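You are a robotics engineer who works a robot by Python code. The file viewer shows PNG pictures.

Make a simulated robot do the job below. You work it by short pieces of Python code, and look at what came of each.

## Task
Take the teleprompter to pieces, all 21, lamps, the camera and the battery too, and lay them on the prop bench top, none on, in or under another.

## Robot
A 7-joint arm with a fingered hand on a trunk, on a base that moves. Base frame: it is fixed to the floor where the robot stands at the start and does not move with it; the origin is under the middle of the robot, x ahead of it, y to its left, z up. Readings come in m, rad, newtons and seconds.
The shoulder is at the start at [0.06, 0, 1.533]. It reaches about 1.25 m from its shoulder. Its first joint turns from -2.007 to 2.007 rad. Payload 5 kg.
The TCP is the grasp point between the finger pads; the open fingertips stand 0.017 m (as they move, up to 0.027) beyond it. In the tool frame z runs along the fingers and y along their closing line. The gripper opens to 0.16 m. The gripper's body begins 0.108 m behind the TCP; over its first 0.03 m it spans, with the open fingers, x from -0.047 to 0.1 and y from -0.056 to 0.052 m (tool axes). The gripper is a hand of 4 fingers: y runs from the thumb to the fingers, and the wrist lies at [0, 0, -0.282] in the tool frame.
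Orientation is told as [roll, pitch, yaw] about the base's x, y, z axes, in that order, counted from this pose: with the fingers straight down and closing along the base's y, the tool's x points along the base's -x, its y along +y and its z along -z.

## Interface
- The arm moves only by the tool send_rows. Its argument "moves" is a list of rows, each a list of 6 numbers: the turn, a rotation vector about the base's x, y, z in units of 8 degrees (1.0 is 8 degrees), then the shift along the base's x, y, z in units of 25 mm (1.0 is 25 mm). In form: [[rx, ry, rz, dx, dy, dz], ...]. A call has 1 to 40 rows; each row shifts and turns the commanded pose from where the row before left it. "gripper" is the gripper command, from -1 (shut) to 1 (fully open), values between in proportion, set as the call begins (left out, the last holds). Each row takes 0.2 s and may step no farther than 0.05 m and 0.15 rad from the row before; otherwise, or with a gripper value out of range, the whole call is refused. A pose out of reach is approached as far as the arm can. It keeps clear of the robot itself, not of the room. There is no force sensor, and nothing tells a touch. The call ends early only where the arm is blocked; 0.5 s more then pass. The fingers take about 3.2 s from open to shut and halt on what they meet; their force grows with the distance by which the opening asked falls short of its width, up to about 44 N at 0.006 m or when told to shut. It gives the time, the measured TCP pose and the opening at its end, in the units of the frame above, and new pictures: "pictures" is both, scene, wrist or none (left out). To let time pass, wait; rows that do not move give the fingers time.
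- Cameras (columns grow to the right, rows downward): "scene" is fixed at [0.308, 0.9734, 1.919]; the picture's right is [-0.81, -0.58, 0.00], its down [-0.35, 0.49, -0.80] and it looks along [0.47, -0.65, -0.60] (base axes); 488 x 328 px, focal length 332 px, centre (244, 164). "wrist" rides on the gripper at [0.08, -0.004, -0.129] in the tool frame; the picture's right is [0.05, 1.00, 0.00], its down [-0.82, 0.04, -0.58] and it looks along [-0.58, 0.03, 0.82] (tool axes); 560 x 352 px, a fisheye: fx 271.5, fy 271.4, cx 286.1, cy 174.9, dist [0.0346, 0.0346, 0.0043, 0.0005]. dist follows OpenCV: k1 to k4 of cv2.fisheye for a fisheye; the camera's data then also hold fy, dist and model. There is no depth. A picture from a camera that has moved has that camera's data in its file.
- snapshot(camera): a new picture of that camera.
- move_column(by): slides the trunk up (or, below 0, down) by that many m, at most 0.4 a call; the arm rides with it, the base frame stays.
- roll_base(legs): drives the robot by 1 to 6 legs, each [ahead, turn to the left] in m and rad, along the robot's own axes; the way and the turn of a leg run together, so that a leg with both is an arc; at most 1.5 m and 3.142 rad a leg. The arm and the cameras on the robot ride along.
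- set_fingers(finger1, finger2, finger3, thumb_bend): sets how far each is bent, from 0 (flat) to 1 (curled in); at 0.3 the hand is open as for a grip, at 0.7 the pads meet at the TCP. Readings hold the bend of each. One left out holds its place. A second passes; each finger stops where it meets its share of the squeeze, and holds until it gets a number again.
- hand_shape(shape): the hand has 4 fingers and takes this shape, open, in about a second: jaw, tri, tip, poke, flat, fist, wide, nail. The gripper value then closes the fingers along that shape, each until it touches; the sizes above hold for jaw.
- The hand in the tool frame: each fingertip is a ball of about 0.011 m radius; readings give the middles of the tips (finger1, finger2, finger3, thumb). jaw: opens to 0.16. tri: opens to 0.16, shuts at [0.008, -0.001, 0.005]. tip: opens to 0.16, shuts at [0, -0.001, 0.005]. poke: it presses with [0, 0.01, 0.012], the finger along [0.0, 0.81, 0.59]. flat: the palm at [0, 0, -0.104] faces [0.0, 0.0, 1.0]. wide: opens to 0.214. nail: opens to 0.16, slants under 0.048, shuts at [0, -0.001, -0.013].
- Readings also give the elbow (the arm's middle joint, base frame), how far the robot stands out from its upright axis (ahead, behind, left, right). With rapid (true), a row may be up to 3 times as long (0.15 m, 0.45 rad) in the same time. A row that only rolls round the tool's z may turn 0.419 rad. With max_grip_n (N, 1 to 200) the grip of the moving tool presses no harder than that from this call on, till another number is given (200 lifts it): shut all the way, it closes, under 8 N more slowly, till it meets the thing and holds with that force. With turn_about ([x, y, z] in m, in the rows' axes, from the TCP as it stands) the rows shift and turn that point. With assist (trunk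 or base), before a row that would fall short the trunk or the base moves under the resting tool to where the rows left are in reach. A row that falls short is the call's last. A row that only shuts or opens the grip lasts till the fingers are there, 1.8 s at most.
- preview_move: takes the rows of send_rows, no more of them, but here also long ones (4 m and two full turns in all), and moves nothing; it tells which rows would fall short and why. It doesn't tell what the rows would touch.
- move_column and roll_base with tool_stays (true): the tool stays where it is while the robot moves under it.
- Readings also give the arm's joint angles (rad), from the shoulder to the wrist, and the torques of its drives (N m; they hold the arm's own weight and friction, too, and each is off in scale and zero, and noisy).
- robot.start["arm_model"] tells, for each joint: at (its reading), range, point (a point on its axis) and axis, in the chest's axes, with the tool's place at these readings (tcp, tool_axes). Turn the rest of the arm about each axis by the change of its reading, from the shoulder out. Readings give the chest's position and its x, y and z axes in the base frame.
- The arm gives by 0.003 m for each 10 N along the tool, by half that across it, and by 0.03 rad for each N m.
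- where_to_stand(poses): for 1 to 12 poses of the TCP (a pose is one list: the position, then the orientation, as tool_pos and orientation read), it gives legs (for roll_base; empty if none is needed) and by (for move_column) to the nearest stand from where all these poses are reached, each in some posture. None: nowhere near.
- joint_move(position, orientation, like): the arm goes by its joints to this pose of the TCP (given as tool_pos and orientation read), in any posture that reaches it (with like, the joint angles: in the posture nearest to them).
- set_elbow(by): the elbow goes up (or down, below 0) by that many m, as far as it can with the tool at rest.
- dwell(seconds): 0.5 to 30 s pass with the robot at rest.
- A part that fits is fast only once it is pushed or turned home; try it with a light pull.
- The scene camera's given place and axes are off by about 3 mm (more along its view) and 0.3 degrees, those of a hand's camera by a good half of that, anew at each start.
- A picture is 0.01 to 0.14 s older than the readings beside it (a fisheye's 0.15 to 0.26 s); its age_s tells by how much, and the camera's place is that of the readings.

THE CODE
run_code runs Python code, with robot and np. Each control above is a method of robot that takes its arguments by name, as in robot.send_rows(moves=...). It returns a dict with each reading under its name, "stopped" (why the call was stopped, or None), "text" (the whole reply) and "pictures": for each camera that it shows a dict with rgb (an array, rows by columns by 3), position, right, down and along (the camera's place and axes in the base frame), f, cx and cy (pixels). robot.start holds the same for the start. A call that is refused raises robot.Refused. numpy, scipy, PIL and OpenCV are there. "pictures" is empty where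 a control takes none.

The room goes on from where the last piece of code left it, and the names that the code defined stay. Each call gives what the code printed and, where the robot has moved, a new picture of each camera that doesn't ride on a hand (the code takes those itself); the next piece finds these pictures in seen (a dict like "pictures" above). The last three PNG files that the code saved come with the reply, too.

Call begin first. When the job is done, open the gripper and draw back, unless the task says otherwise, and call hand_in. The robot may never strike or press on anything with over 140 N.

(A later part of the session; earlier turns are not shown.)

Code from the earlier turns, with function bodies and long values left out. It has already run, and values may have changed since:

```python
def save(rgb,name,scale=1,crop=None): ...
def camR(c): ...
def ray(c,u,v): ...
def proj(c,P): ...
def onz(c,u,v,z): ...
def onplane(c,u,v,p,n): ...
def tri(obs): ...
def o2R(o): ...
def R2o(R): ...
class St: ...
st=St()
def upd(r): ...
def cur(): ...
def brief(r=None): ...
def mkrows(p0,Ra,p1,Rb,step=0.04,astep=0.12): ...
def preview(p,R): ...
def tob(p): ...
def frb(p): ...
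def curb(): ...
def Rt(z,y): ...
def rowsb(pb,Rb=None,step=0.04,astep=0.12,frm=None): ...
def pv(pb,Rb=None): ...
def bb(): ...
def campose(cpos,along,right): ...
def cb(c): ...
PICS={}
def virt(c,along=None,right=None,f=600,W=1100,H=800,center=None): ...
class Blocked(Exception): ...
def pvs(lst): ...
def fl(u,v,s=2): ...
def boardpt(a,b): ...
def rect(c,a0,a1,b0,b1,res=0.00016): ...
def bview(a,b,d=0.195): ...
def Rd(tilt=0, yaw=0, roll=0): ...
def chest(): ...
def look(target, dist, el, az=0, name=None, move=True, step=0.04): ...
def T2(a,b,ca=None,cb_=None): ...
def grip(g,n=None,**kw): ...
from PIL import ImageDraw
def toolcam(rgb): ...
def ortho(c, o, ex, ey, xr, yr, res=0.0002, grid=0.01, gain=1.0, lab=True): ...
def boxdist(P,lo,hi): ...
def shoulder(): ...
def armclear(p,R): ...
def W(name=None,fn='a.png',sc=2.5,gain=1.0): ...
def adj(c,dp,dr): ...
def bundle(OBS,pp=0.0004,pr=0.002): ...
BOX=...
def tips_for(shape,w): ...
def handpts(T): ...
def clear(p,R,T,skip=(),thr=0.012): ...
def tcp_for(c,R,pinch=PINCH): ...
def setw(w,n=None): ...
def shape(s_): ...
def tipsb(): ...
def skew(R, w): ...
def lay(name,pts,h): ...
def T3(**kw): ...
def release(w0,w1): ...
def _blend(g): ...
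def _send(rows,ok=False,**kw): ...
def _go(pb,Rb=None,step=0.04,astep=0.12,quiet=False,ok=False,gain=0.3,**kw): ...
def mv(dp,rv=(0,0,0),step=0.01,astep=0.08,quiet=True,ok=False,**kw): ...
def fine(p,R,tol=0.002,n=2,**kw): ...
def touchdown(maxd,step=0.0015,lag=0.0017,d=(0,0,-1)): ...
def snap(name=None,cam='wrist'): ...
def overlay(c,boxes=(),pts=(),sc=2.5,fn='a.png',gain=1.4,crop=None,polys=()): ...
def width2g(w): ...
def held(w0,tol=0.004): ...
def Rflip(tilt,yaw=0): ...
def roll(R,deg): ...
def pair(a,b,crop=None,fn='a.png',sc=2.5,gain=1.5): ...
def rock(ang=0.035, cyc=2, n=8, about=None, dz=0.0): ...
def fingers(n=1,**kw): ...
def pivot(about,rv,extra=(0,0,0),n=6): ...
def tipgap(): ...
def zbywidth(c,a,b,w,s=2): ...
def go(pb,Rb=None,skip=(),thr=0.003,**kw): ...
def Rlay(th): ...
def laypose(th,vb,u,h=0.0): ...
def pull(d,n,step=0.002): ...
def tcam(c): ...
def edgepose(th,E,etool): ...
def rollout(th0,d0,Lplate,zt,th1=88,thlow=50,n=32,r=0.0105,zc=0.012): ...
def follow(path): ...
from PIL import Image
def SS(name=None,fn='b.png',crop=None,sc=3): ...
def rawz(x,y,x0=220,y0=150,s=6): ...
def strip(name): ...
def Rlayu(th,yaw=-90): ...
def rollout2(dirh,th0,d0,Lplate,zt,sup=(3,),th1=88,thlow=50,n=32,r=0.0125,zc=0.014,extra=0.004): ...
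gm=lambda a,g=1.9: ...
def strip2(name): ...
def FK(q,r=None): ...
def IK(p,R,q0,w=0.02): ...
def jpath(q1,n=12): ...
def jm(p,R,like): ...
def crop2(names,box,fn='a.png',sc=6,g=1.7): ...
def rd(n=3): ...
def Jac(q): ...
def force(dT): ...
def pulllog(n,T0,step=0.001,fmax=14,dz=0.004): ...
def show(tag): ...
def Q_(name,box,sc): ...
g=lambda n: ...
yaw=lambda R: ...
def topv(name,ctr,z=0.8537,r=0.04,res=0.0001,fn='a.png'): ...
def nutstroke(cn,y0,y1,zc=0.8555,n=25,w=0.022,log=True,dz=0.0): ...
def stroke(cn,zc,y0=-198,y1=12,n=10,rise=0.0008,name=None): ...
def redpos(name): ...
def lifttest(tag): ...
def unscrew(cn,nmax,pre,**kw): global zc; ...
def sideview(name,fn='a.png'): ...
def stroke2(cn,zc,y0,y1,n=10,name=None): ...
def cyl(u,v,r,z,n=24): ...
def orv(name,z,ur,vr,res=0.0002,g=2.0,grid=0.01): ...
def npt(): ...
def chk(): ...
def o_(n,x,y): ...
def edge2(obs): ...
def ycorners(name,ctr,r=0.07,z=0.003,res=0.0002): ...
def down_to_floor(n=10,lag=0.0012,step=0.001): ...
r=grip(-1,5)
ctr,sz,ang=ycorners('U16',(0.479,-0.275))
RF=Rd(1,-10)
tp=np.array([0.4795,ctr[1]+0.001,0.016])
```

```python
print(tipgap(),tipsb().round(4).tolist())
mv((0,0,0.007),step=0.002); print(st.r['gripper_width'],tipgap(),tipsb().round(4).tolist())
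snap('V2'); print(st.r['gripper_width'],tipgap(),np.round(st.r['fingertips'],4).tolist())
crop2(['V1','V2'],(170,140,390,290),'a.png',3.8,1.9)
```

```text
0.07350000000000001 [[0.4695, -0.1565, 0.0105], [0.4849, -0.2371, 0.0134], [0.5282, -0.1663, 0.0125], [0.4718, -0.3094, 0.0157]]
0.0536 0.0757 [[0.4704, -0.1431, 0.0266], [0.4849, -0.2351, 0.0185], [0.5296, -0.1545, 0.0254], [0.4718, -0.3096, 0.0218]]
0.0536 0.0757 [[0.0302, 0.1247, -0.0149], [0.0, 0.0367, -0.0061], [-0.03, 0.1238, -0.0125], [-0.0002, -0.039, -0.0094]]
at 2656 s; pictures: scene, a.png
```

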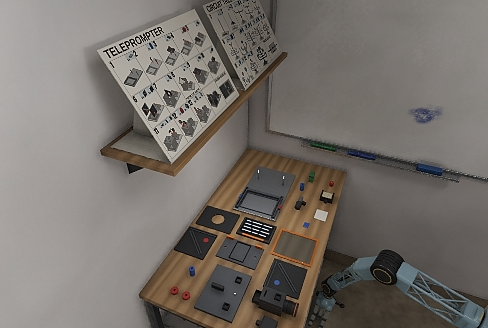

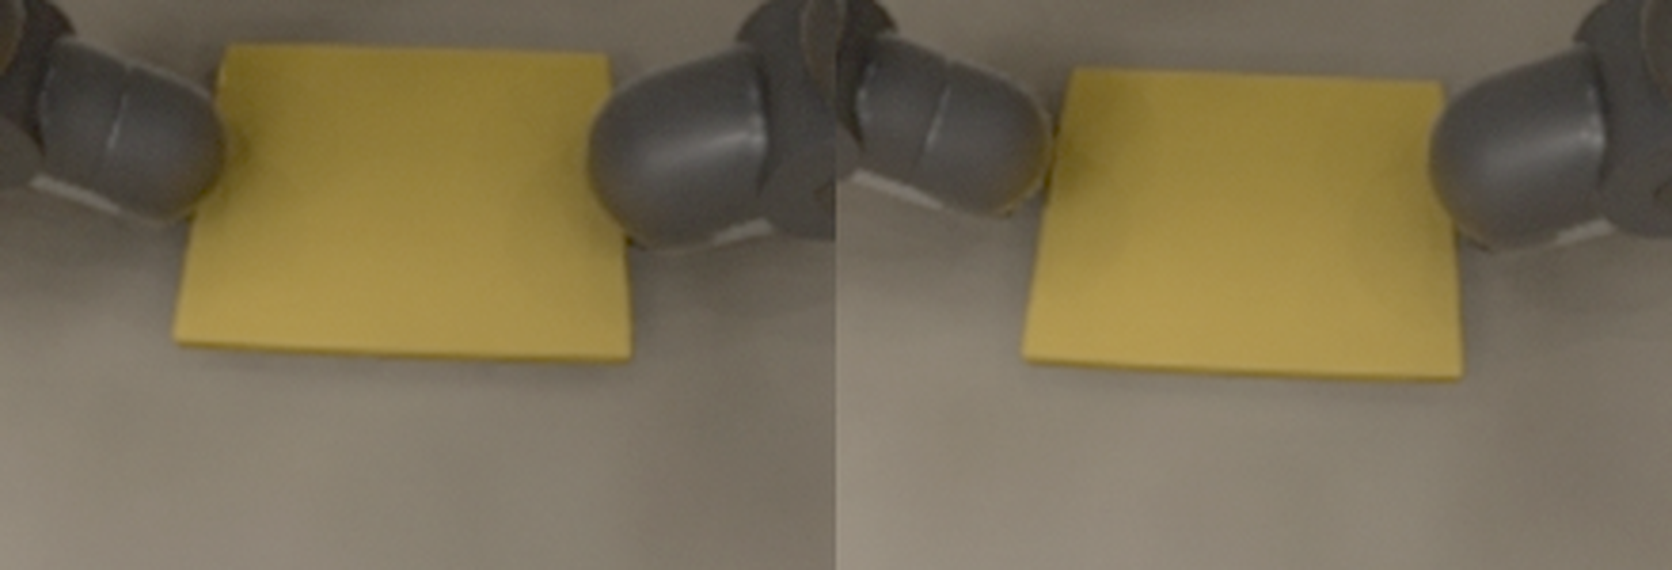

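```python
print(setw(0.058,10),tipgap())
p=st.cmd[0].copy(); print(p)
mv((0,0,0.0075-p[2]),step=0.002); show('land'); print(tipsb().round(4).tolist())
mv((0,0,-0.003),step=0.001); grip(width2g(0.054),10); show('w54'); print(tipsb().round(4).tolist())
snap('V3')
mv((0,0,-0.0035),step=0.001); show('press'); print(tipsb().round(4).tolist())
r=grip(-1,10); show('shut'); print(r['gripper_width'],tipsb().round(4).tolist(),np.round(st.r['fingertips'],4).tolist())
snap('V4')
crop2(['V3','V4'],(170,140,390,290),'a.png',3.8,1.9)
```

```text
0.0559 0.0802
[ 0.4792 -0.2718  0.0117]
land [ 0.4786 -0.2708  0.0088] -1.3 [-0.3  0.   1.2] 0.0802
[[0.4704, -0.1427, 0.023], [0.4849, -0.232, 0.0142], [0.5296, -0.1541, 0.0218], [0.471, -0.311, 0.0155]]
w54 [ 0.4792 -0.269   0.0056] -1.1 [ 0.8 -2.7 -5.5] 0.074
[[0.4685, -0.1579, 0.0083], [0.4854, -0.2334, 0.0123], [0.5277, -0.1693, 0.0088], [0.4721, -0.3063, 0.0152]]
press [ 0.4776 -0.2704  0.0028] -1.8 [ 2.3 -2.  -7.5] 0.075
[[0.4691, -0.1472, 0.0133], [0.4833, -0.2353, 0.0113], [0.5288, -0.157, 0.0143], [0.4709, -0.3093, 0.014]]
shut [ 0.4795 -0.2691  0.0032] -2.2 [ 0.4 -3.3 -6.3] 0.0743
0.0523 [[0.4691, -0.1534, 0.0076], [0.4849, -0.234, 0.012], [0.5284, -0.1664, 0.0087], [0.4732, -0.3074, 0.0149]] [[0.0301, 0.1122, -0.0034], [0.0005, 0.0356, -0.0083], [-0.0306, 0.1096, -0.0032], [-0.0006, -0.0387, -0.0123]]
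at 2664 s; pictures: scene, a.png
```

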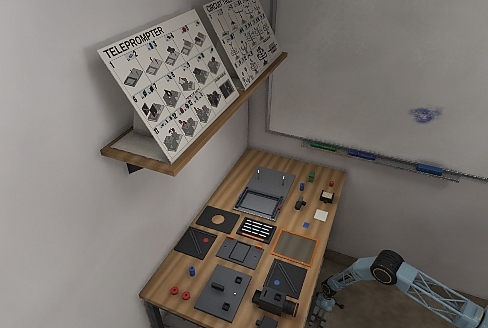

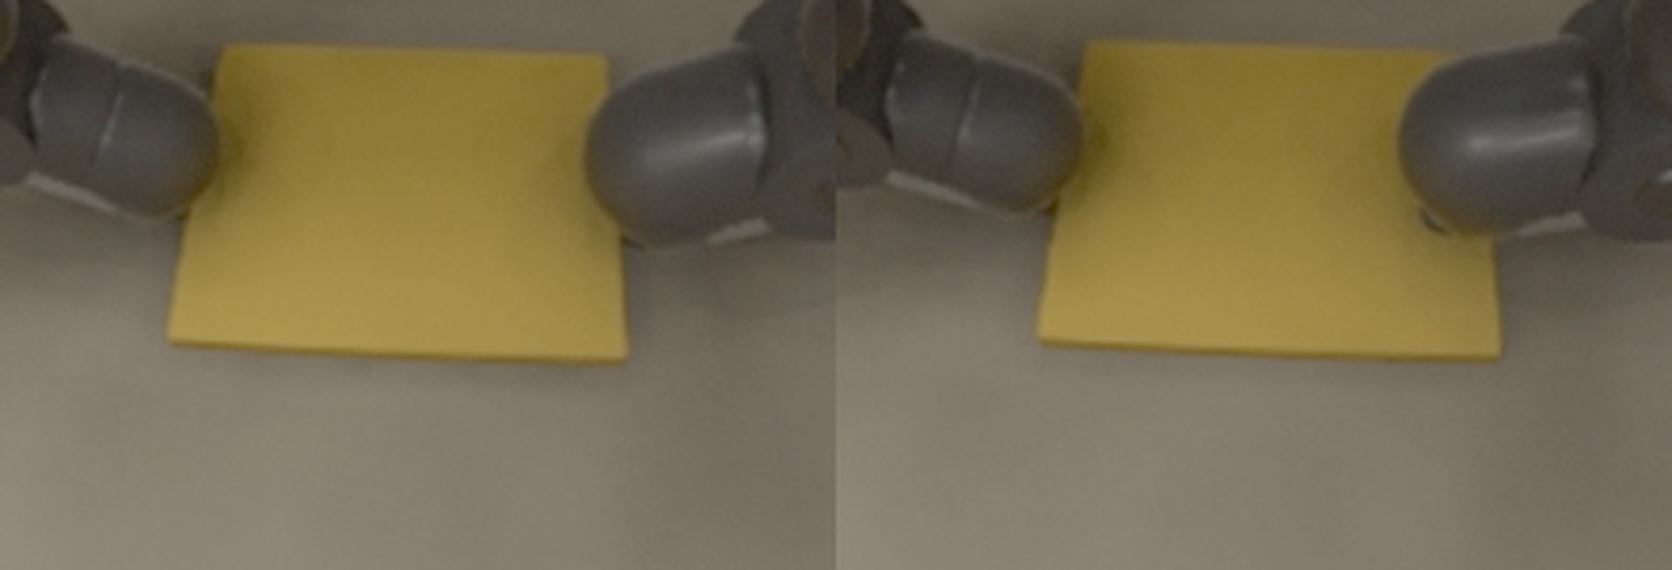

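```python
show('now'); print(st.r['gripper_width'],tipsb().round(4).tolist(),np.round(st.r['fingertips'],4).tolist())
snap('V5')
mv((0,0,0.006),step=0.002); print(st.r['gripper_width'],tipsb().round(4).tolist())
snap('V6')
crop2(['V5','V6'],(170,140,390,290),'a.png',3.8,1.9)
```

```text
now [ 0.4791 -0.2682  0.0035] -2.5 [ 1.1 -4.9 -7.3] 0.0385
0.0229 [[0.4686, -0.1553, 0.0082], [0.4815, -0.2523, 0.0197], [0.5269, -0.1685, 0.0078], [0.4748, -0.2902, 0.0192]] [[0.0297, 0.1095, -0.0028], [0.0, 0.0164, -0.0158], [-0.03, 0.1065, -0.0012], [0.0001, -0.0221, -0.0162]]
0.0 [[0.4679, -0.161, 0.0094], [0.4798, -0.2614, 0.0227], [0.5273, -0.1728, 0.0099], [0.477, -0.2803, 0.0229]]
at 2667 s; pictures: scene, a.png
```

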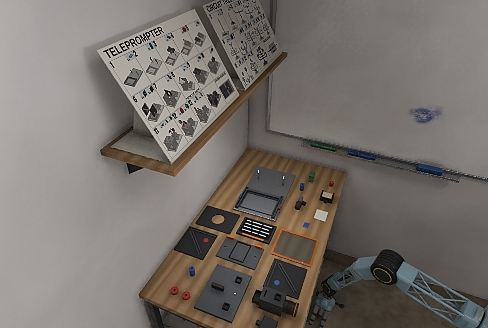

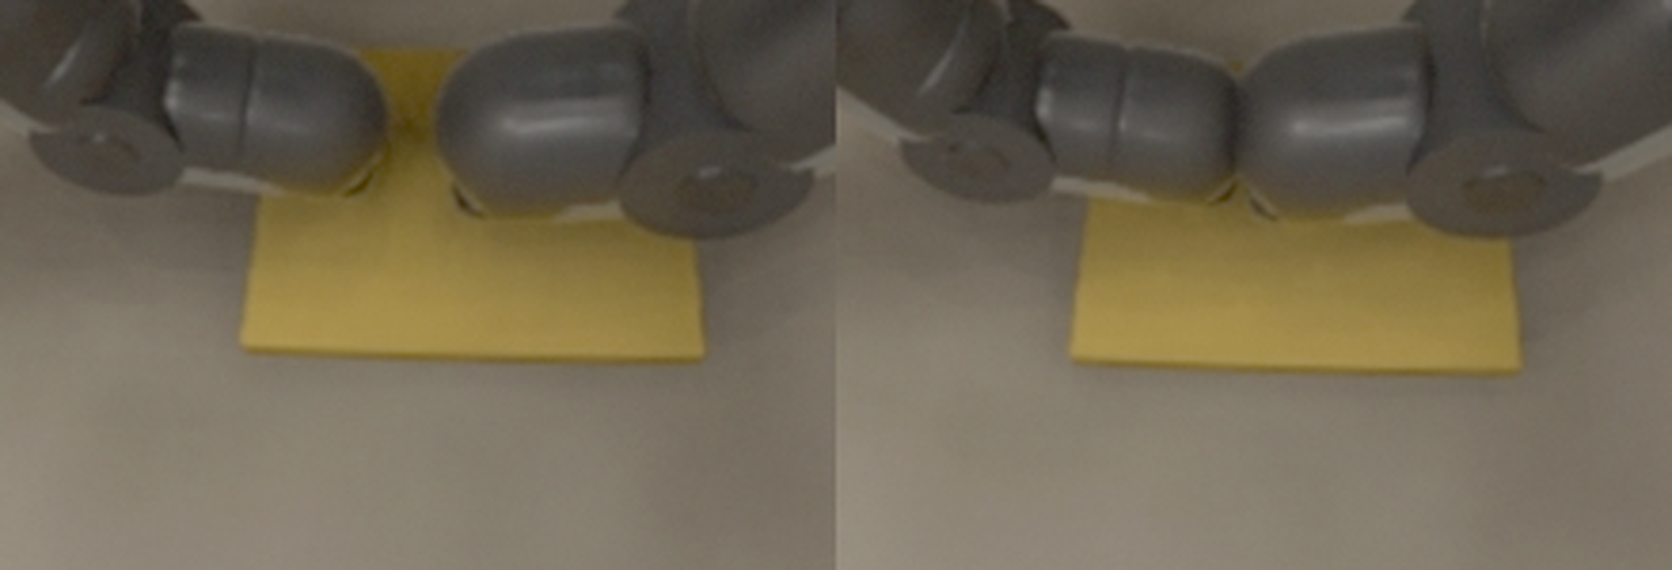

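```python
mv((-0.01,0,0.02),step=0.005)
print(setw(0.012,5),np.round(st.r['fingertips'],4).tolist())
BOX.pop('under')
BOX['sh0']=((0.551,-0.67,0.038),(1.15,0.40,0.058)); BOX['tray0']=((0.570,-0.67,0.055),(1.15,0.40,0.10))
BOX['sh1']=((0.55,-0.67,0.25),(1.15,0.40,0.34)); BOX['sh2']=((0.55,-0.67,0.46),(1.15,0.40,0.56))
RP=Rd(10,13)
tp=np.array([0.522,-0.284,0.002])
for dz in (0.012,0.0): print(clear(tp+[0,0,dz],RP,st.r['fingertips'],thr=0.04))
print((np.array(st.r['fingertips'])@RP.T+tp).round(4))
print(pvs([((0.47,-0.28,0.02),RP),(tp+[0,0,0.012],RP),(tp,RP),(tp+[-0.12,0.04,0],RP)]))
go((0.44,-0.275,0.05),Rd(6,5),quiet=True,step=0.01); bb()
W('V7','a.png',2.5,1.8)
c=PICS['V7']
overlay(c,polys=[[np.array([0.552,v,z]) for v,z in ((-0.1,0.041),(-0.45,0.041),(-0.45,0.057),(-0.1,0.057))]],fn='a.png',gain=1.8)
```

```text
0.011 [[0.0298, 0.1248, -0.0147], [0.0004, 0.0158, -0.0106], [-0.0301, 0.1253, -0.0153], [-0.0004, -0.0187, -0.0139]]
[('sh1', 'wrist', 10.7), ('sh0', 'th.2', 11.7), ('tray0', 'palm', 27.9)]
[('sh0', 'th.2', 10.3), ('sh1', 'wrist', 10.7), ('tray0', 'palm', 17.9)]
[[ 0.4628 -0.1696  0.0113]
 [ 0.5163 -0.2691  0.0124]
 [ 0.5201 -0.1558  0.0223]
 [ 0.5242 -0.3027  0.0158]]
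5 would fall short: row 5 (row 5: the arm would meet the robot's body; short by 0.02 m and 0.0 rad; another posture of the arm reaches the last pose; with assist the robot looks for a place from which the rows are in reach)
t 2671.5 P [ 0.4382 -0.2726  0.0489] z [ 0.105  0.005 -0.994] y [-0.09   0.996 -0.005] w 0.011 stop None q [ 0.44  1.28  0.03  1.57  0.1   0.2  -2.18] elb [ 0.25 -0.21  0.76]
at 2672 s; pictures: scene, a.png
```

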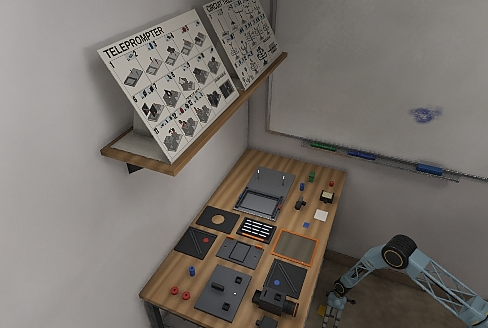

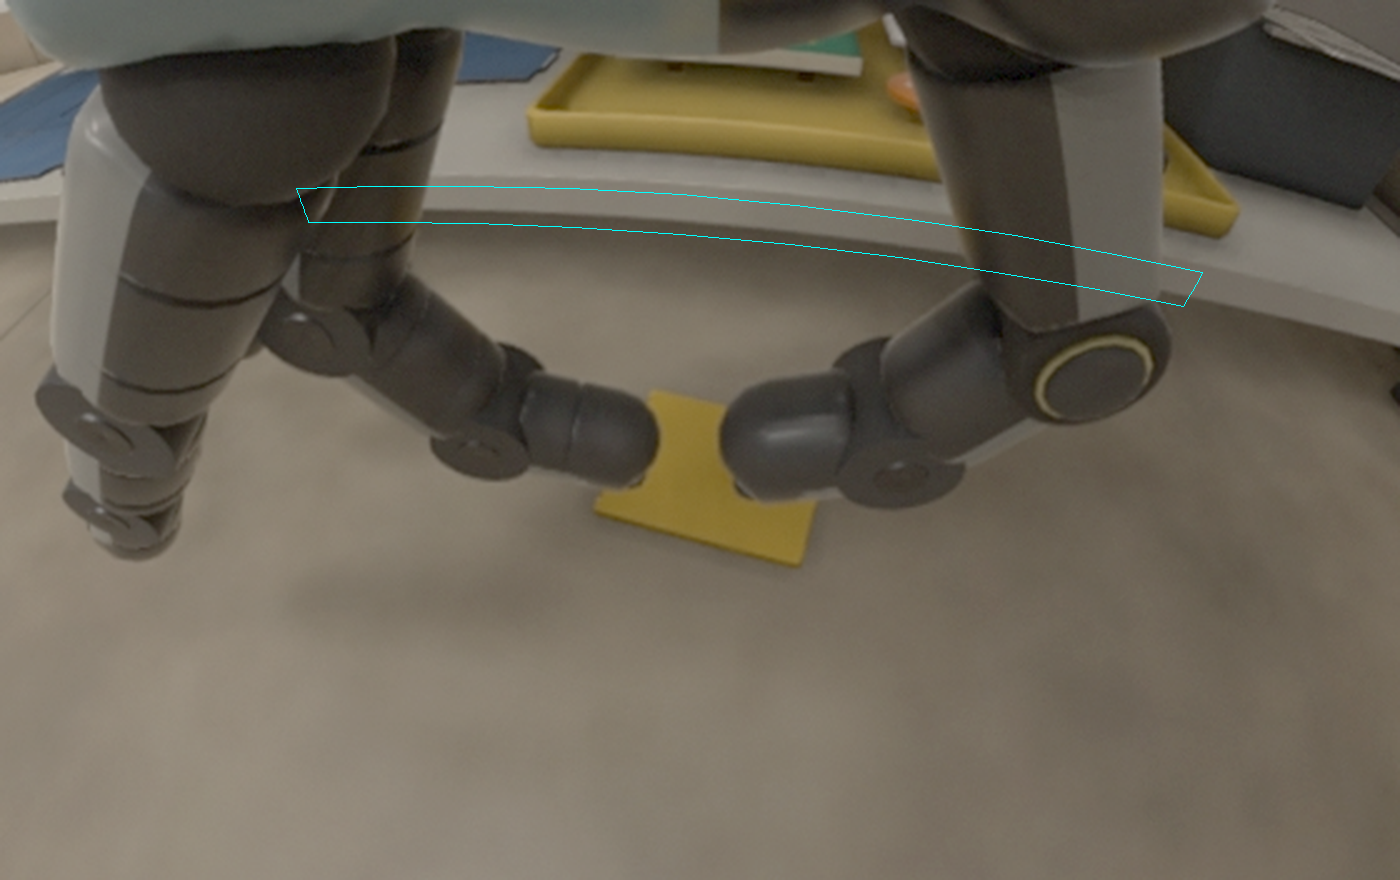

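```python
RP=Rd(10,13,2.5)
ctr,sz,ang=ycorners('V6',(0.479,-0.275))
tp=np.array([0.522,-0.284,0.002])
print(clear(tp,RP,st.r['fingertips'],thr=0.04),(np.array(st.r['fingertips'])@RP.T+tp).round(4))
go((0.48,-0.28,0.025),RP,quiet=True,step=0.01); bb()
fine(tp+[0,0,0.012],RP,step=0.006,tol=0.0015)
snap('V8')
a=orv('V8',0.003,(0.56,0.43),(-0.20,-0.36),res=0.00014,g=1.8); im=Image.fromarray(a); d=ImageDraw.Draw(im)
for t in tipsb()[[1,3]]:
    x,y=(-0.20-t[1])/0.00014,(0.56-t[0])/0.00014; d.ellipse([x-50,y-50,x+50,y+50],outline=(255,0,255))
im.save('a.png'); print(tipsb().round(4))
```

```text
V6 centre 468.2 -277.8 size 65.4 34.6 angle 80.4 fill 0.81
[('sh1', 'wrist', 8.0), ('sh0', 'th.2', 9.8), ('tray0', 'palm', 15.5)] [[ 0.463  -0.1701  0.0167]
 [ 0.5164 -0.2696  0.013 ]
 [ 0.5203 -0.1568  0.0277]
 [ 0.5244 -0.3032  0.0149]]
t 2674.1 P [ 0.4798 -0.2783  0.0256] z [ 0.159  0.079 -0.984] y [-0.223  0.974  0.042] w 0.011 stop None q [ 0.47  1.35  0.05  1.43  0.35  0.27 -2.59] elb [ 0.24 -0.23  0.72]
t 2676.2 P [ 0.5222 -0.2832  0.014 ] z [ 0.16   0.081 -0.984] y [-0.225  0.974  0.043] w 0.011 stop None q [ 0.43  1.42  0.02  1.27  0.34  0.36 -2.53] elb [ 0.26 -0.22  0.69]
[[ 0.4632 -0.1695  0.0288]
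 [ 0.5166 -0.269   0.0251]
 [ 0.5206 -0.1563  0.0398]
 [ 0.5246 -0.3027  0.027 ]]
at 2677 s; pictures: scene, a.png
```

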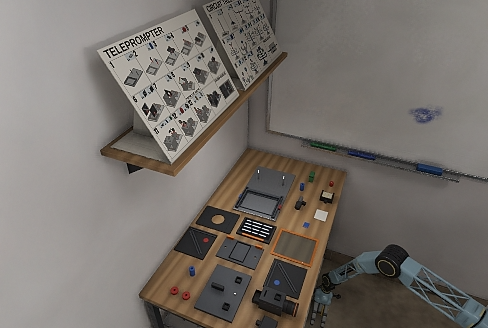

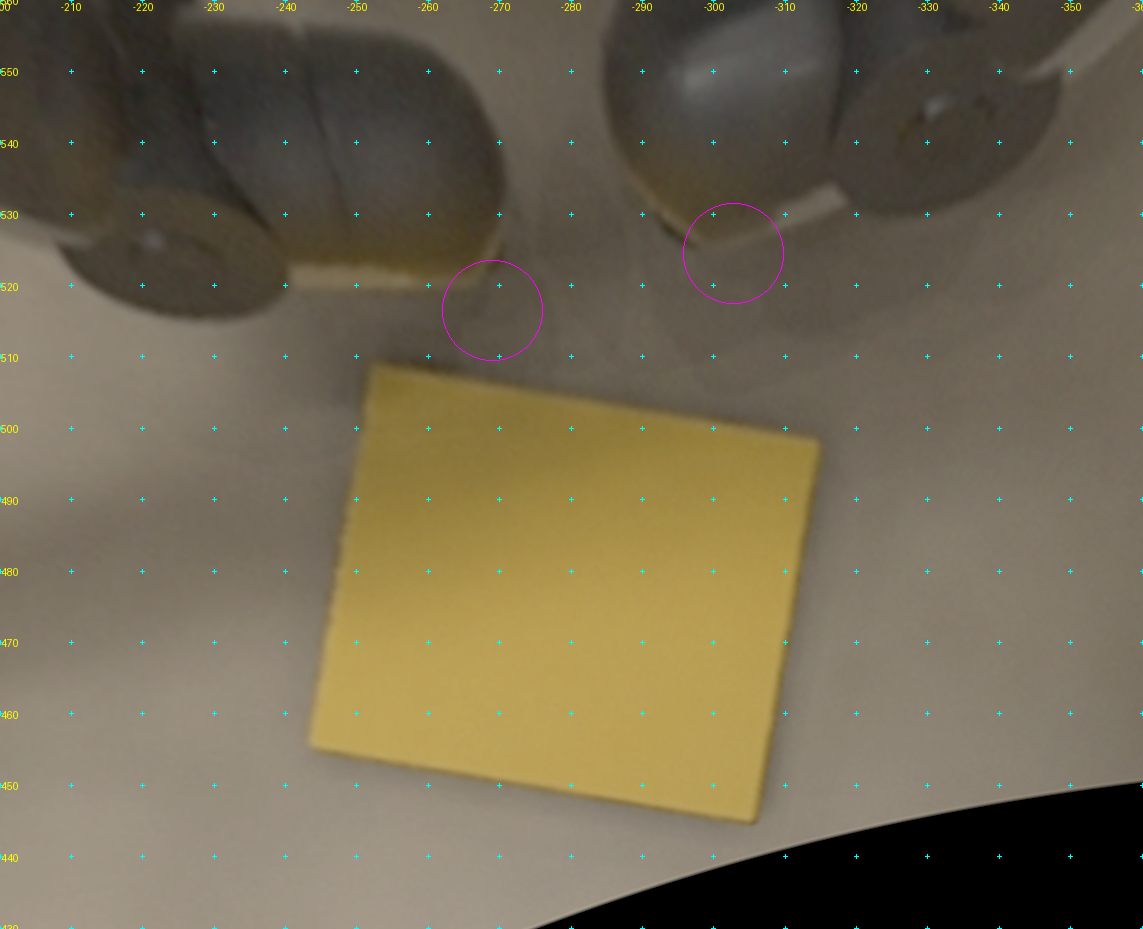

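```python
RP=Rd(10,10,2.5)
go(np.array([0.5228,-0.283,0.007]),RP,quiet=True,step=0.004)
P0,T0=rd(3)
down_to_floor(9)
mv((0,0,0.0012)); show('eased')
mv((-0.035,0.002,0),step=0.004); show('pushed'); print(tipsb().round(4).tolist())
snap('V9')
def ov(name,ctr,fn='a.png',r=0.07,res=0.00016):
    ur=(ctr[0]+r,ctr[0]-r); vr=(ctr[1]+r,ctr[1]-r)
    im=Image.fromarray(orv(name,0.003,ur,vr,res=res,g=1.8)); d=ImageDraw.Draw(im)
    for t in tipsb()[[1,3]]:
        x,y=(vr[0]-t[1])/res,(ur[0]-t[0])/res; k=0.007/res; d.ellipse([x-k,y-k,x+k,y+k],outline=(255,0,255))
    im.save(fn)
ov('V9',(0.46,-0.28))
```

```text
dn [ 0.5238 -0.2832  0.0055] -0.5 [-1.5  0.8  2.6] [0.0166 0.0184]
  dn [ 0.5238 -0.2832  0.0055] 0.5 [-1.3  0.2  1.6] [0.0166 0.0184]
  dn [ 0.5239 -0.283   0.0044] 0.4 [-0.8 -0.   1.6] [0.0155 0.0173]
  dn [ 0.523  -0.2831  0.0028] -0.2 [-1.1  0.2  2.6] [0.0138 0.0158]
  dn [ 0.5231 -0.2831  0.0026] 0.6 [-1.8  0.4  2.2] [0.0136 0.0156]
  dn [ 0.5216 -0.2836  0.0011] 0.1 [-0.6  0.4  1.6] [0.0121 0.0141]
  dn [ 0.5227 -0.2837  0.    ] -0.0 [ 0.1  0.7 -0. ] [0.011 0.013]
  dn [ 0.5238 -0.2836 -0.0006] 0.4 [-2.1 -0.4  0.8] [0.0104 0.0123]
  dn [ 0.5238 -0.2837 -0.0007] 1.3 [-0.9  1.  -1.3] [0.0103 0.0122]
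eased [ 0.5245 -0.2846  0.0007] -1.5 [-0.9 -0.1 -0.1] 0.0348
pushed [ 0.4879 -0.281   0.0004] -1.2 [-2.9  1.8  1. ] 0.0348
[[0.4351, -0.1641, 0.0151], [0.4831, -0.2663, 0.0114], [0.4931, -0.1539, 0.0259], [0.4889, -0.3007, 0.0141]]
at 2690 s; pictures: scene, a.png
```

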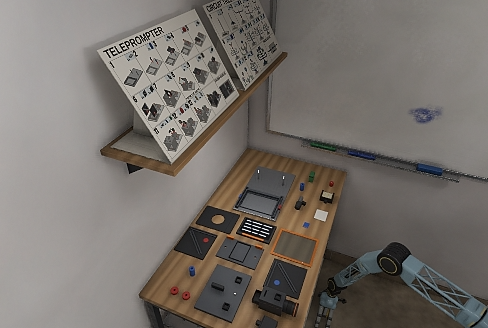

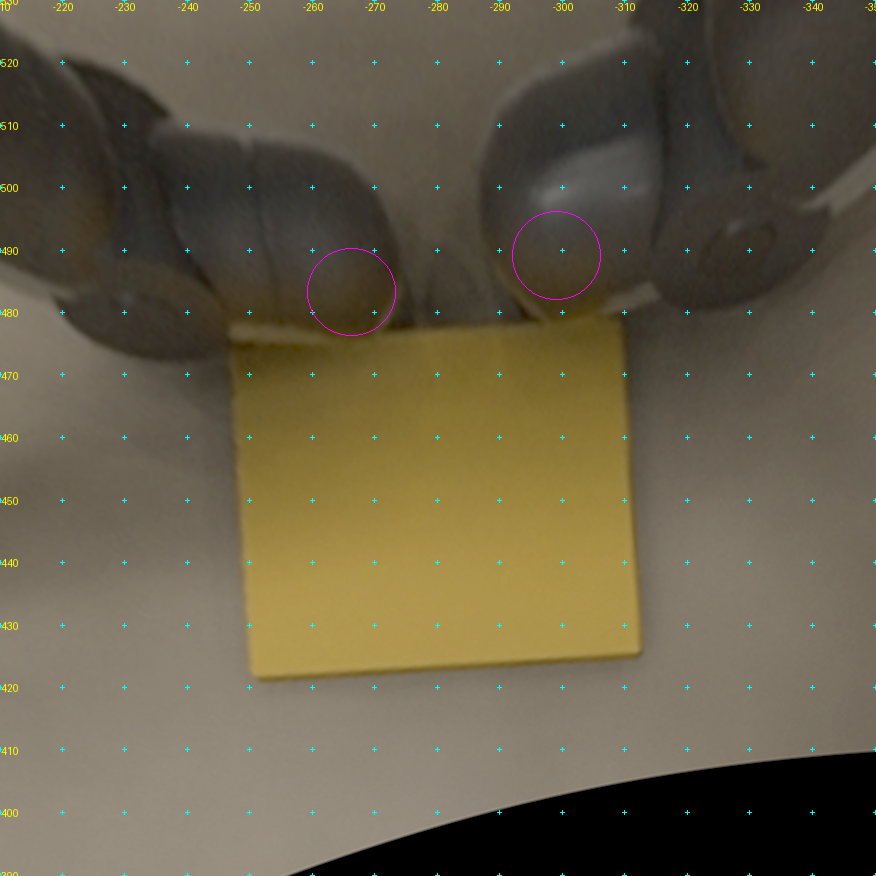

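```python
PT=np.array([0,-0.001,-0.001])
p0,R0_=st.cmd; c0=p0+R0_@PT
path=[]
for t in np.linspace(0,1,19)[1:]:
    R=Rd(10-9*min(1,t*1.8),10+16*t,2.5); c_=c0+np.array([-0.072*t,-0.012*t*t,0.0012*min(1,t*1.8)]); path.append((c_-R@PT,R))
print(pvs(path[2::3]))
follow(path[:9]); show('half'); print(tipsb().round(4).tolist())
follow(path[9:]); show('end'); print(tipsb().round(4).tolist()); bb()
snap('V10'); ov('V10',(0.39,-0.29))
```

```text
6 every row is in reach
half [ 0.4533 -0.2844  0.    ] 0.3 [-0.8 -0.7 -1.8] 0.0332
[[0.3862, -0.1757, 0.0192], [0.4478, -0.2701, 0.0113], [0.443, -0.1569, 0.022], [0.4587, -0.3016, 0.0138]]
end [ 0.4151 -0.2943  0.0007] -0.3 [-3.2  0.2 -0.6] 0.0332
[[0.3336, -0.1961, 0.0204], [0.4078, -0.2808, 0.012], [0.3872, -0.1694, 0.022], [0.4231, -0.3104, 0.0145]]
t 2694.7 P [ 0.4151 -0.2943  0.0007] z [-0.004  0.047 -0.999] y [-0.439  0.898  0.044] w 0.0113 stop None q [ 0.42  1.39 -0.04  1.43  0.25  0.35 -2.69] elb [ 0.25 -0.21  0.7 ]
at 2695 s; pictures: scene, a.png
```

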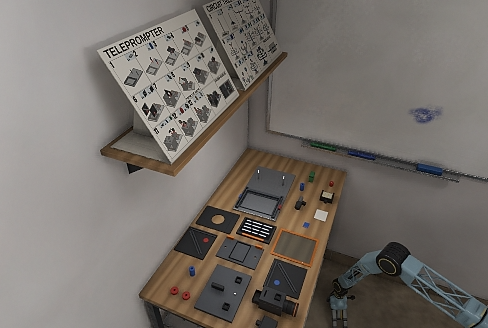

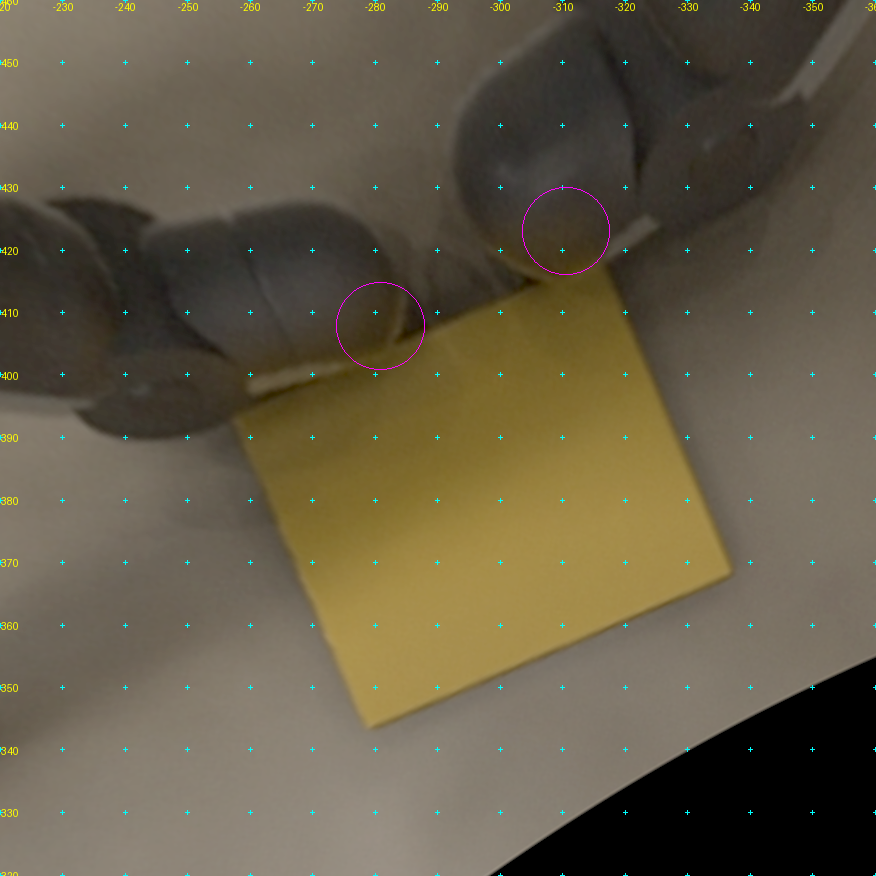

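```python
mv((0.005,0.002,0),step=0.003); mv((0,0,0.04),step=0.01)
RQ=Rd(0,-67,0.7)
go((0.381,-0.2975,0.05),Rd(0,-20),quiet=True,step=0.02)
go((0.381,-0.2975,0.04),RQ,quiet=True)
print(setw(0.050,5),tipgap(),np.round(st.r['fingertips'],4).tolist())
fine(np.array([0.382,-0.297,0.025]),RQ,tol=0.001,step=0.008)
snap('V11'); ctr,sz,ang=ycorners('V11',(0.381,-0.2975)); ov('V11',(0.381,-0.2975))
print(clear(np.array([0.382,-0.297,0.0]),RQ,st.r['fingertips'],thr=0.06))
```

```text
0.0492 0.0725 [[0.0298, 0.1248, -0.0147], [0.0, 0.0348, -0.0107], [-0.0301, 0.1253, -0.0153], [0.0003, -0.0377, -0.0122]]
t 2703.7 P [ 0.3829 -0.2967  0.0264] z [ 0.012  0.007 -1.   ] y [0.921 0.389 0.014] w 0.0492 stop None q [ 0.26  1.34 -0.26  1.58  0.89  0.35 -1.59] elb [ 0.27 -0.15  0.73]
V11 centre 380.1 -300.4 size 56.0 65.7 angle 23.6 fill 0.98
[('sh0', 'f3.0', 36.1)]
at 2704 s; pictures: scene, a.png
```

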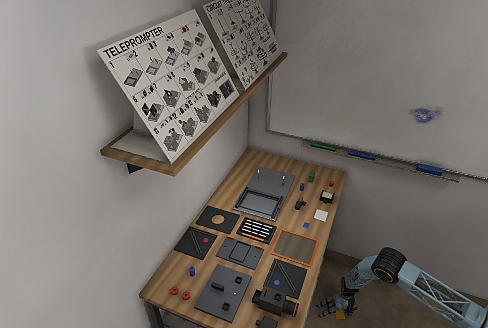

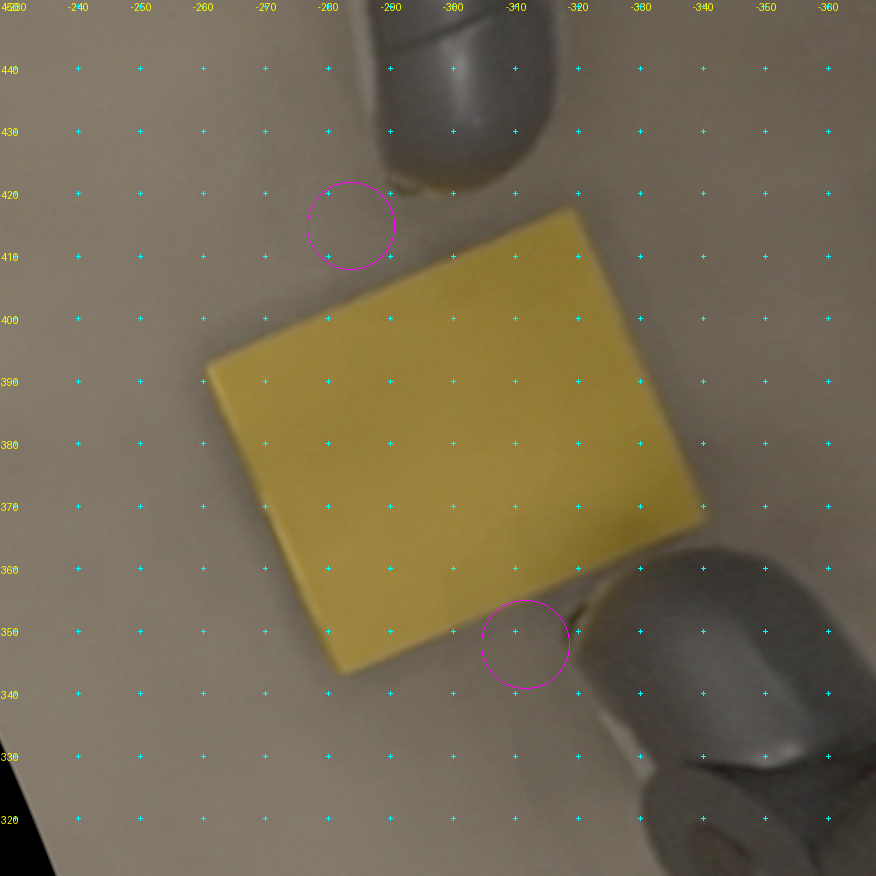

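```python
RQ=Rd(0,-66.6,0.7)
fine(np.array([0.3808,-0.3002,0.0075]),RQ,tol=0.0008,step=0.005)
snap('V12'); print(tipsb().round(4).tolist())
crop2(['V12'],(170,140,390,290),'a.png',7,1.9); ov('V12',(0.381,-0.30),'b.png',r=0.055,res=0.00012)
```

```text
t 2705.9 P [ 0.381  -0.2994  0.0068] z [ 0.012  0.008 -1.   ] y [0.917 0.399 0.014] w 0.0492 stop None q [ 0.28  1.37 -0.25  1.55  0.88  0.34 -1.59] elb [ 0.28 -0.15  0.72]
[[0.4834, -0.2224, 0.0233], [0.4128, -0.2856, 0.018], [0.5077, -0.2771, 0.0238], [0.3462, -0.3143, 0.0185]]
at 2706 s; pictures: scene, a.png, b.png
```

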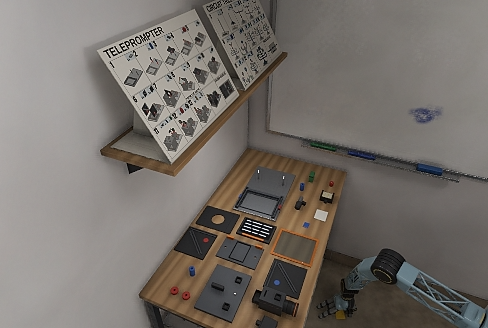

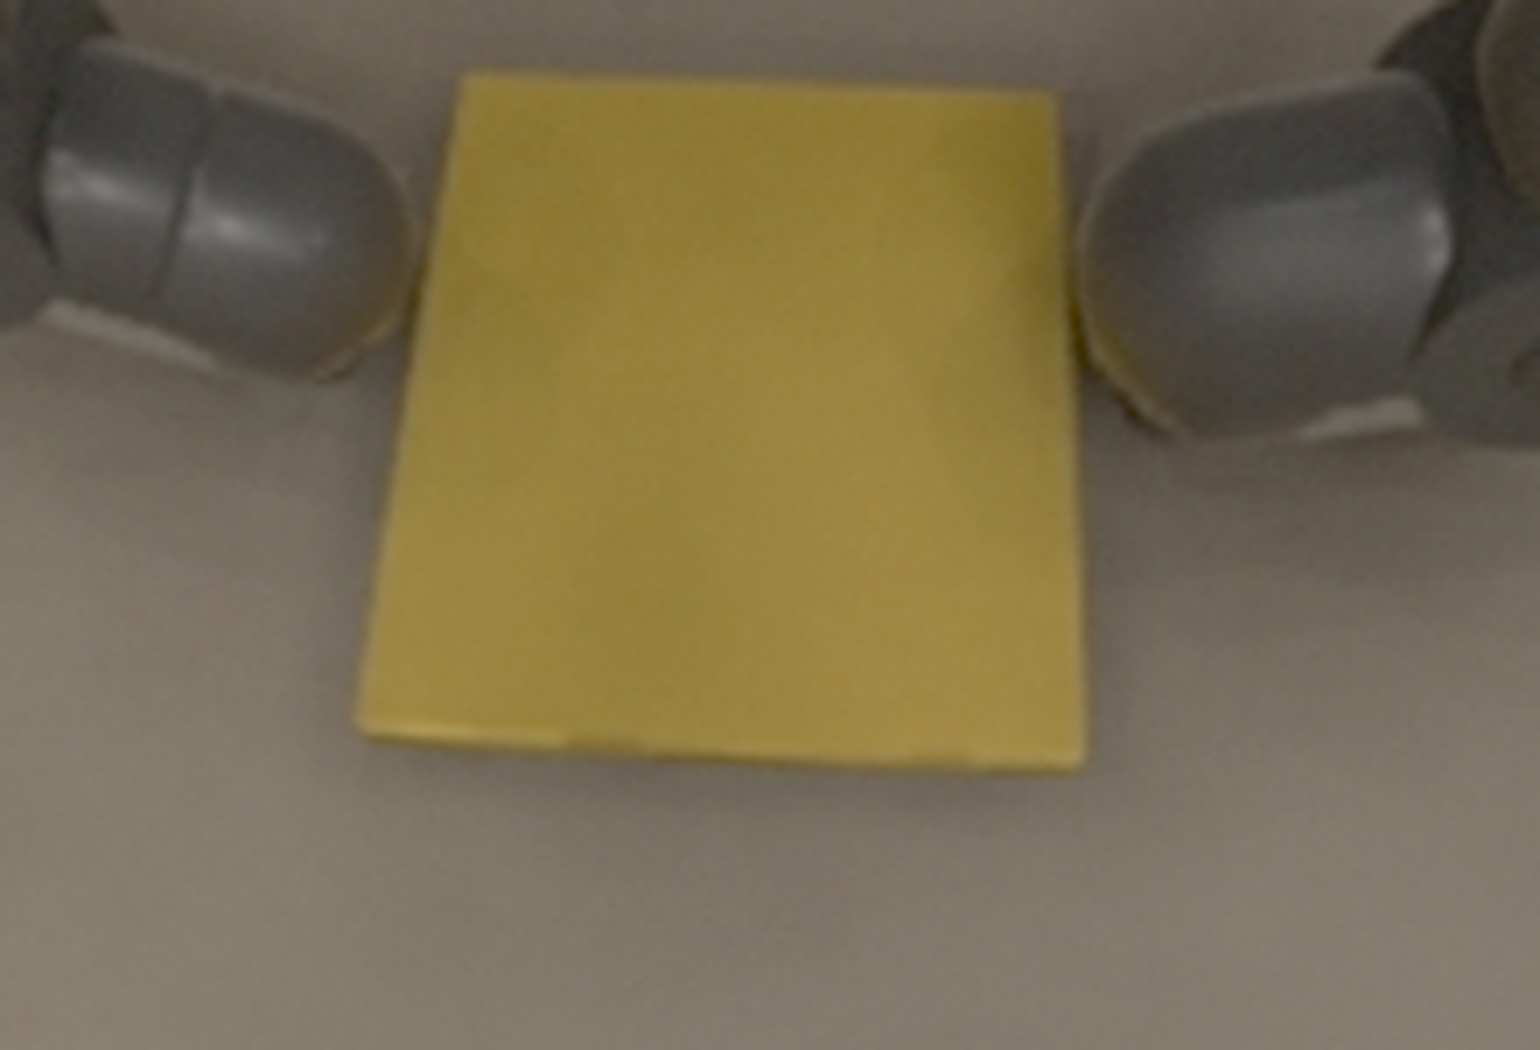

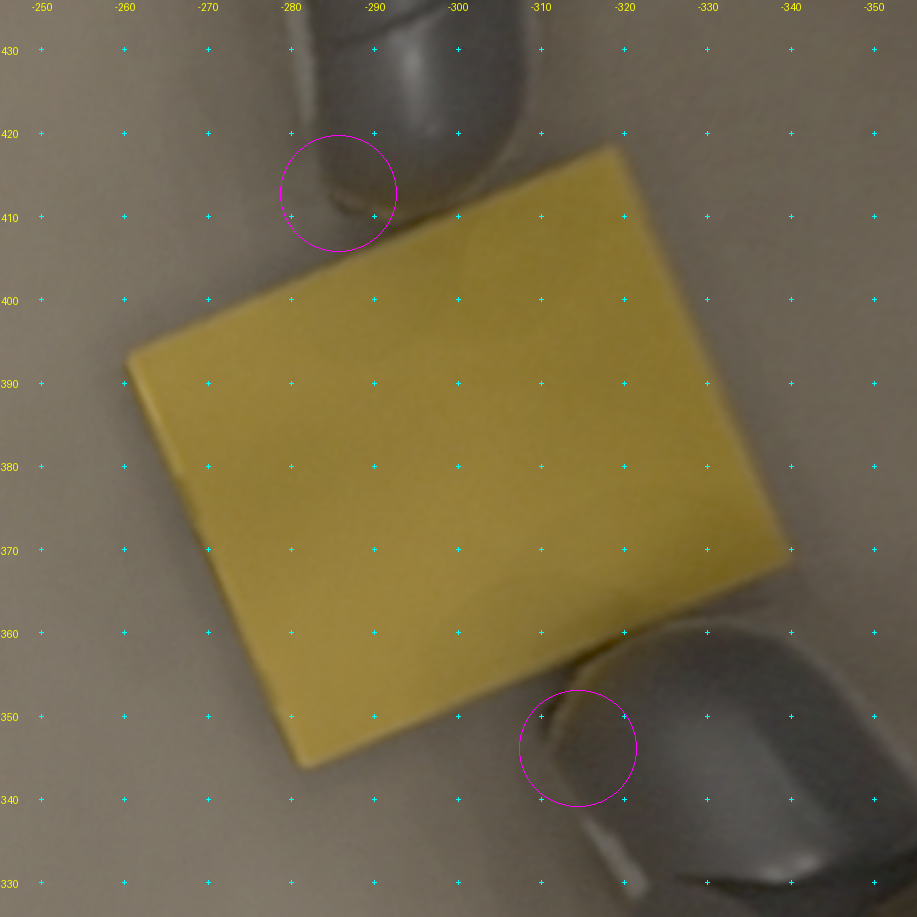

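```python
RQ=Rd(0,-66.6,0.1)
go(np.array([0.3810,-0.3001,0.005]),RQ,quiet=True,step=0.003)
P0,T0=rd(3)
down_to_floor(9,lag=0.0015)
mv((0,0,-0.0007)); show('pre'); print(tipsb().round(4).tolist())
snap('V13')
r=grip(-1,5); print(r['gripper_width'],tipgap(),tipsb().round(4).tolist())
mv((0,0,0.016),step=0.008); print(st.r['gripper_width'],tipgap(),tipsb().round(4).tolist())
snap('V14'); print(st.r['gripper_width'],tipgap())
crop2(['V13','V14'],(170,140,390,290),'a.png',3.8,1.9)
```

```text
dn [ 0.3808 -0.3018  0.004 ] -0.1 [-0.5  0.   2.8] [0.0147 0.0162]
  dn [ 0.3818 -0.3002  0.0021] -1.0 [-0.4  0.   1.8] [0.0128 0.0143]
  dn [ 0.3819 -0.3002  0.0015] -0.6 [-1.  -1.  -0.7] [0.0122 0.0137]
  dn [ 0.3803 -0.3006  0.0001] -1.0 [ 1.1 -0.3  0. ] [0.0108 0.0123]
  dn [ 0.3804 -0.3007 -0.0002] -0.3 [-0.6 -1.3 -1.2] [0.0105 0.012 ]
  dn [ 0.3806 -0.3007 -0.0001] 0.8 [-0.2 -0.4 -3.9] [0.0106 0.0125]
  dn [ 0.3808 -0.3006 -0.0003] 1.6 [ 2.1 -0.9 -9.5] [0.0104 0.0123]
pre [ 0.3808 -0.3006 -0.0002] -2.4 [ 1.9 -1.7 -8.5] 0.0728
[[0.4836, -0.224, 0.0146], [0.4127, -0.2869, 0.0105], [0.5077, -0.2788, 0.0152], [0.346, -0.3161, 0.0124]]
0.0429 0.0693 [[0.4861, -0.2242, 0.0166], [0.4143, -0.2877, 0.0135], [0.5104, -0.279, 0.0172], [0.3506, -0.3151, 0.0139]]
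0.0477 0.0686 [[0.4662, -0.2308, 0.0149], [0.4111, -0.2879, 0.0263], [0.4919, -0.2853, 0.0162], [0.3477, -0.3143, 0.0268]]
0.0466 0.0685
at 2717 s; pictures: scene, a.png
```

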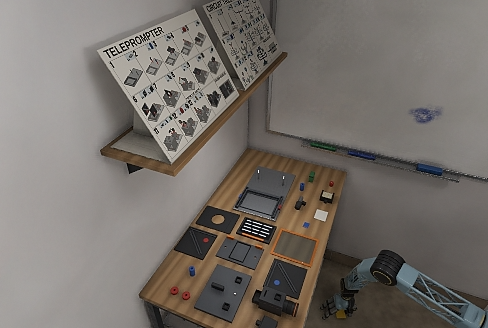

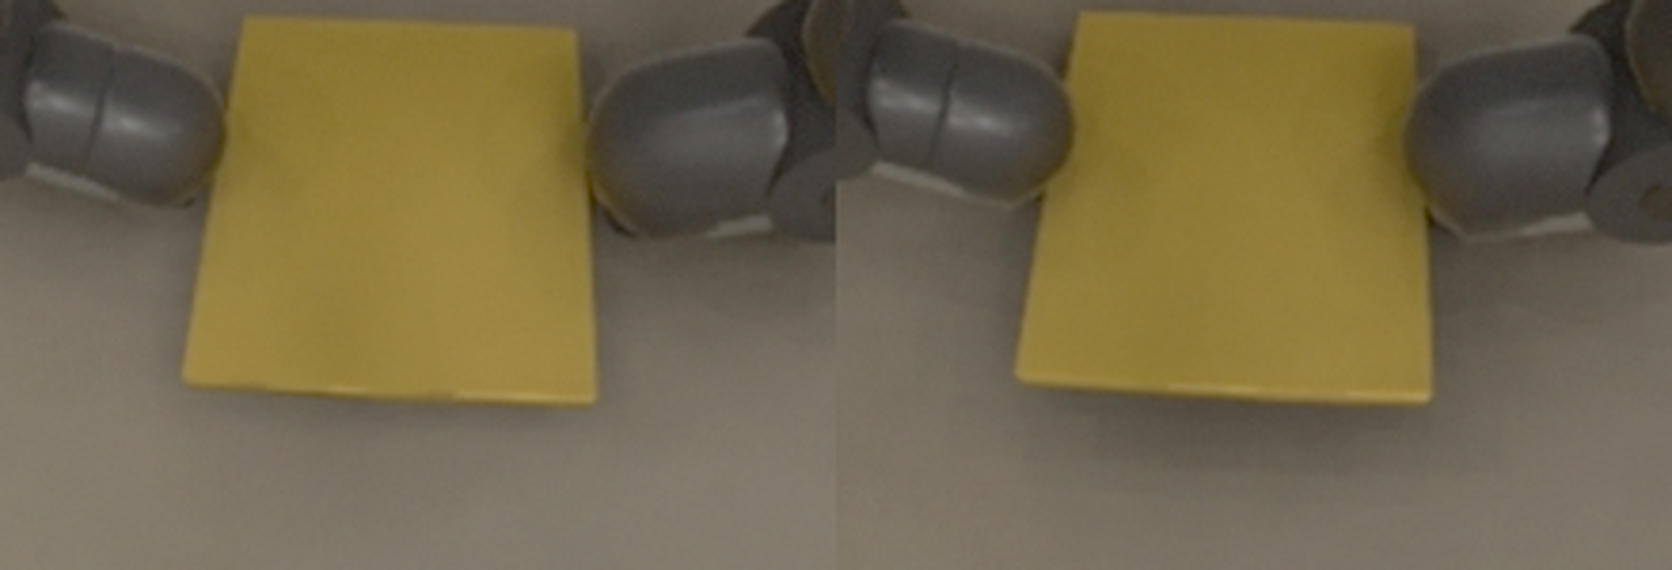

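```python
upd(robot.dwell(seconds=3)); snap('V15'); print(tipgap(),st.r['bend'])
fingers(finger1=0.1,finger3=0.1); snap('V16'); print(tipgap(),tipsb().round(4).tolist())
save(np.hstack([gm(np.rot90(PICS[n]['rgb'],2)[130:280,190:370],1.9) for n in ('V14','V15','V16')]),'a.png',3.1)
```

```text
0.0685 [0.22, 0.63, 0.22, 0.5]
[0.16, 0.63, 0.15, 0.5] [[0.0294, 0.1075, -0.0018], [-0.0003, 0.0328, -0.0107], [-0.03, 0.1096, -0.0022], [0.0003, -0.0357, -0.0126]]
0.0685 [[0.4681, -0.231, 0.0157], [0.4111, -0.2877, 0.0246], [0.4938, -0.2844, 0.0171], [0.3479, -0.3141, 0.0265]]
at 2722 s; pictures: scene, a.png
```

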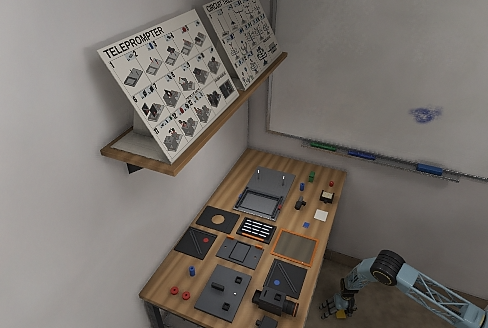

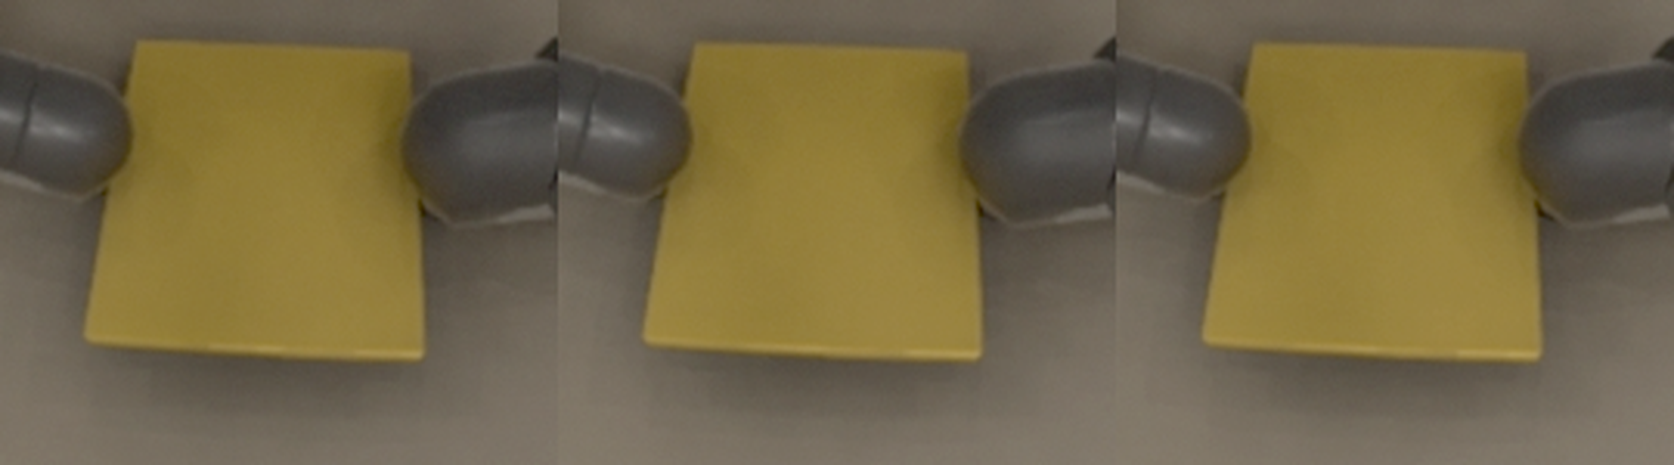

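```python
fingers(finger1=0,finger3=0)
mv((0,0,0.006),step=0.003)
go(st.cmd[0]+[-0.02,0.02,0],Rd(0,-30),quiet=True,step=0.01,astep=0.06)
snap('V17')
for d in ((0,0,0.02),(0,0,-0.02),(0,0.03,0),(0,-0.03,0),(-0.03,0,0),(0.03,0,0)): mv(d,step=0.015)
upd(robot.dwell(seconds=5)); snap('V18'); print(tipgap(),np.round(st.r['fingertips'],4).tolist()); bb()
save(np.hstack([gm(np.rot90(PICS[n]['rgb'],2)[130:280,190:370],1.9) for n in ('V16','V17','V18')]),'a.png',3.1)
```

```text
[0.1, 0.63, 0.08, 0.5] [[0.0302, 0.1167, -0.0081], [-0.0003, 0.0328, -0.0107], [-0.0292, 0.1168, -0.0083], [0.0003, -0.0357, -0.0126]]
0.0685 [[0.0309, 0.117, -0.0097], [-0.0003, 0.0328, -0.0107], [-0.0299, 0.1193, -0.0105], [0.0003, -0.0357, -0.0126]]
t 2737.8 P [ 0.3605 -0.2794  0.0186] z [-0.002 -0.002 -1.   ] y [ 0.5    0.866 -0.003] w 0.1404 stop None q [ 0.34  1.31 -0.14  1.65  0.61  0.23 -2.02] elb [ 0.26 -0.18  0.74]
at 2738 s; pictures: scene, a.png
```

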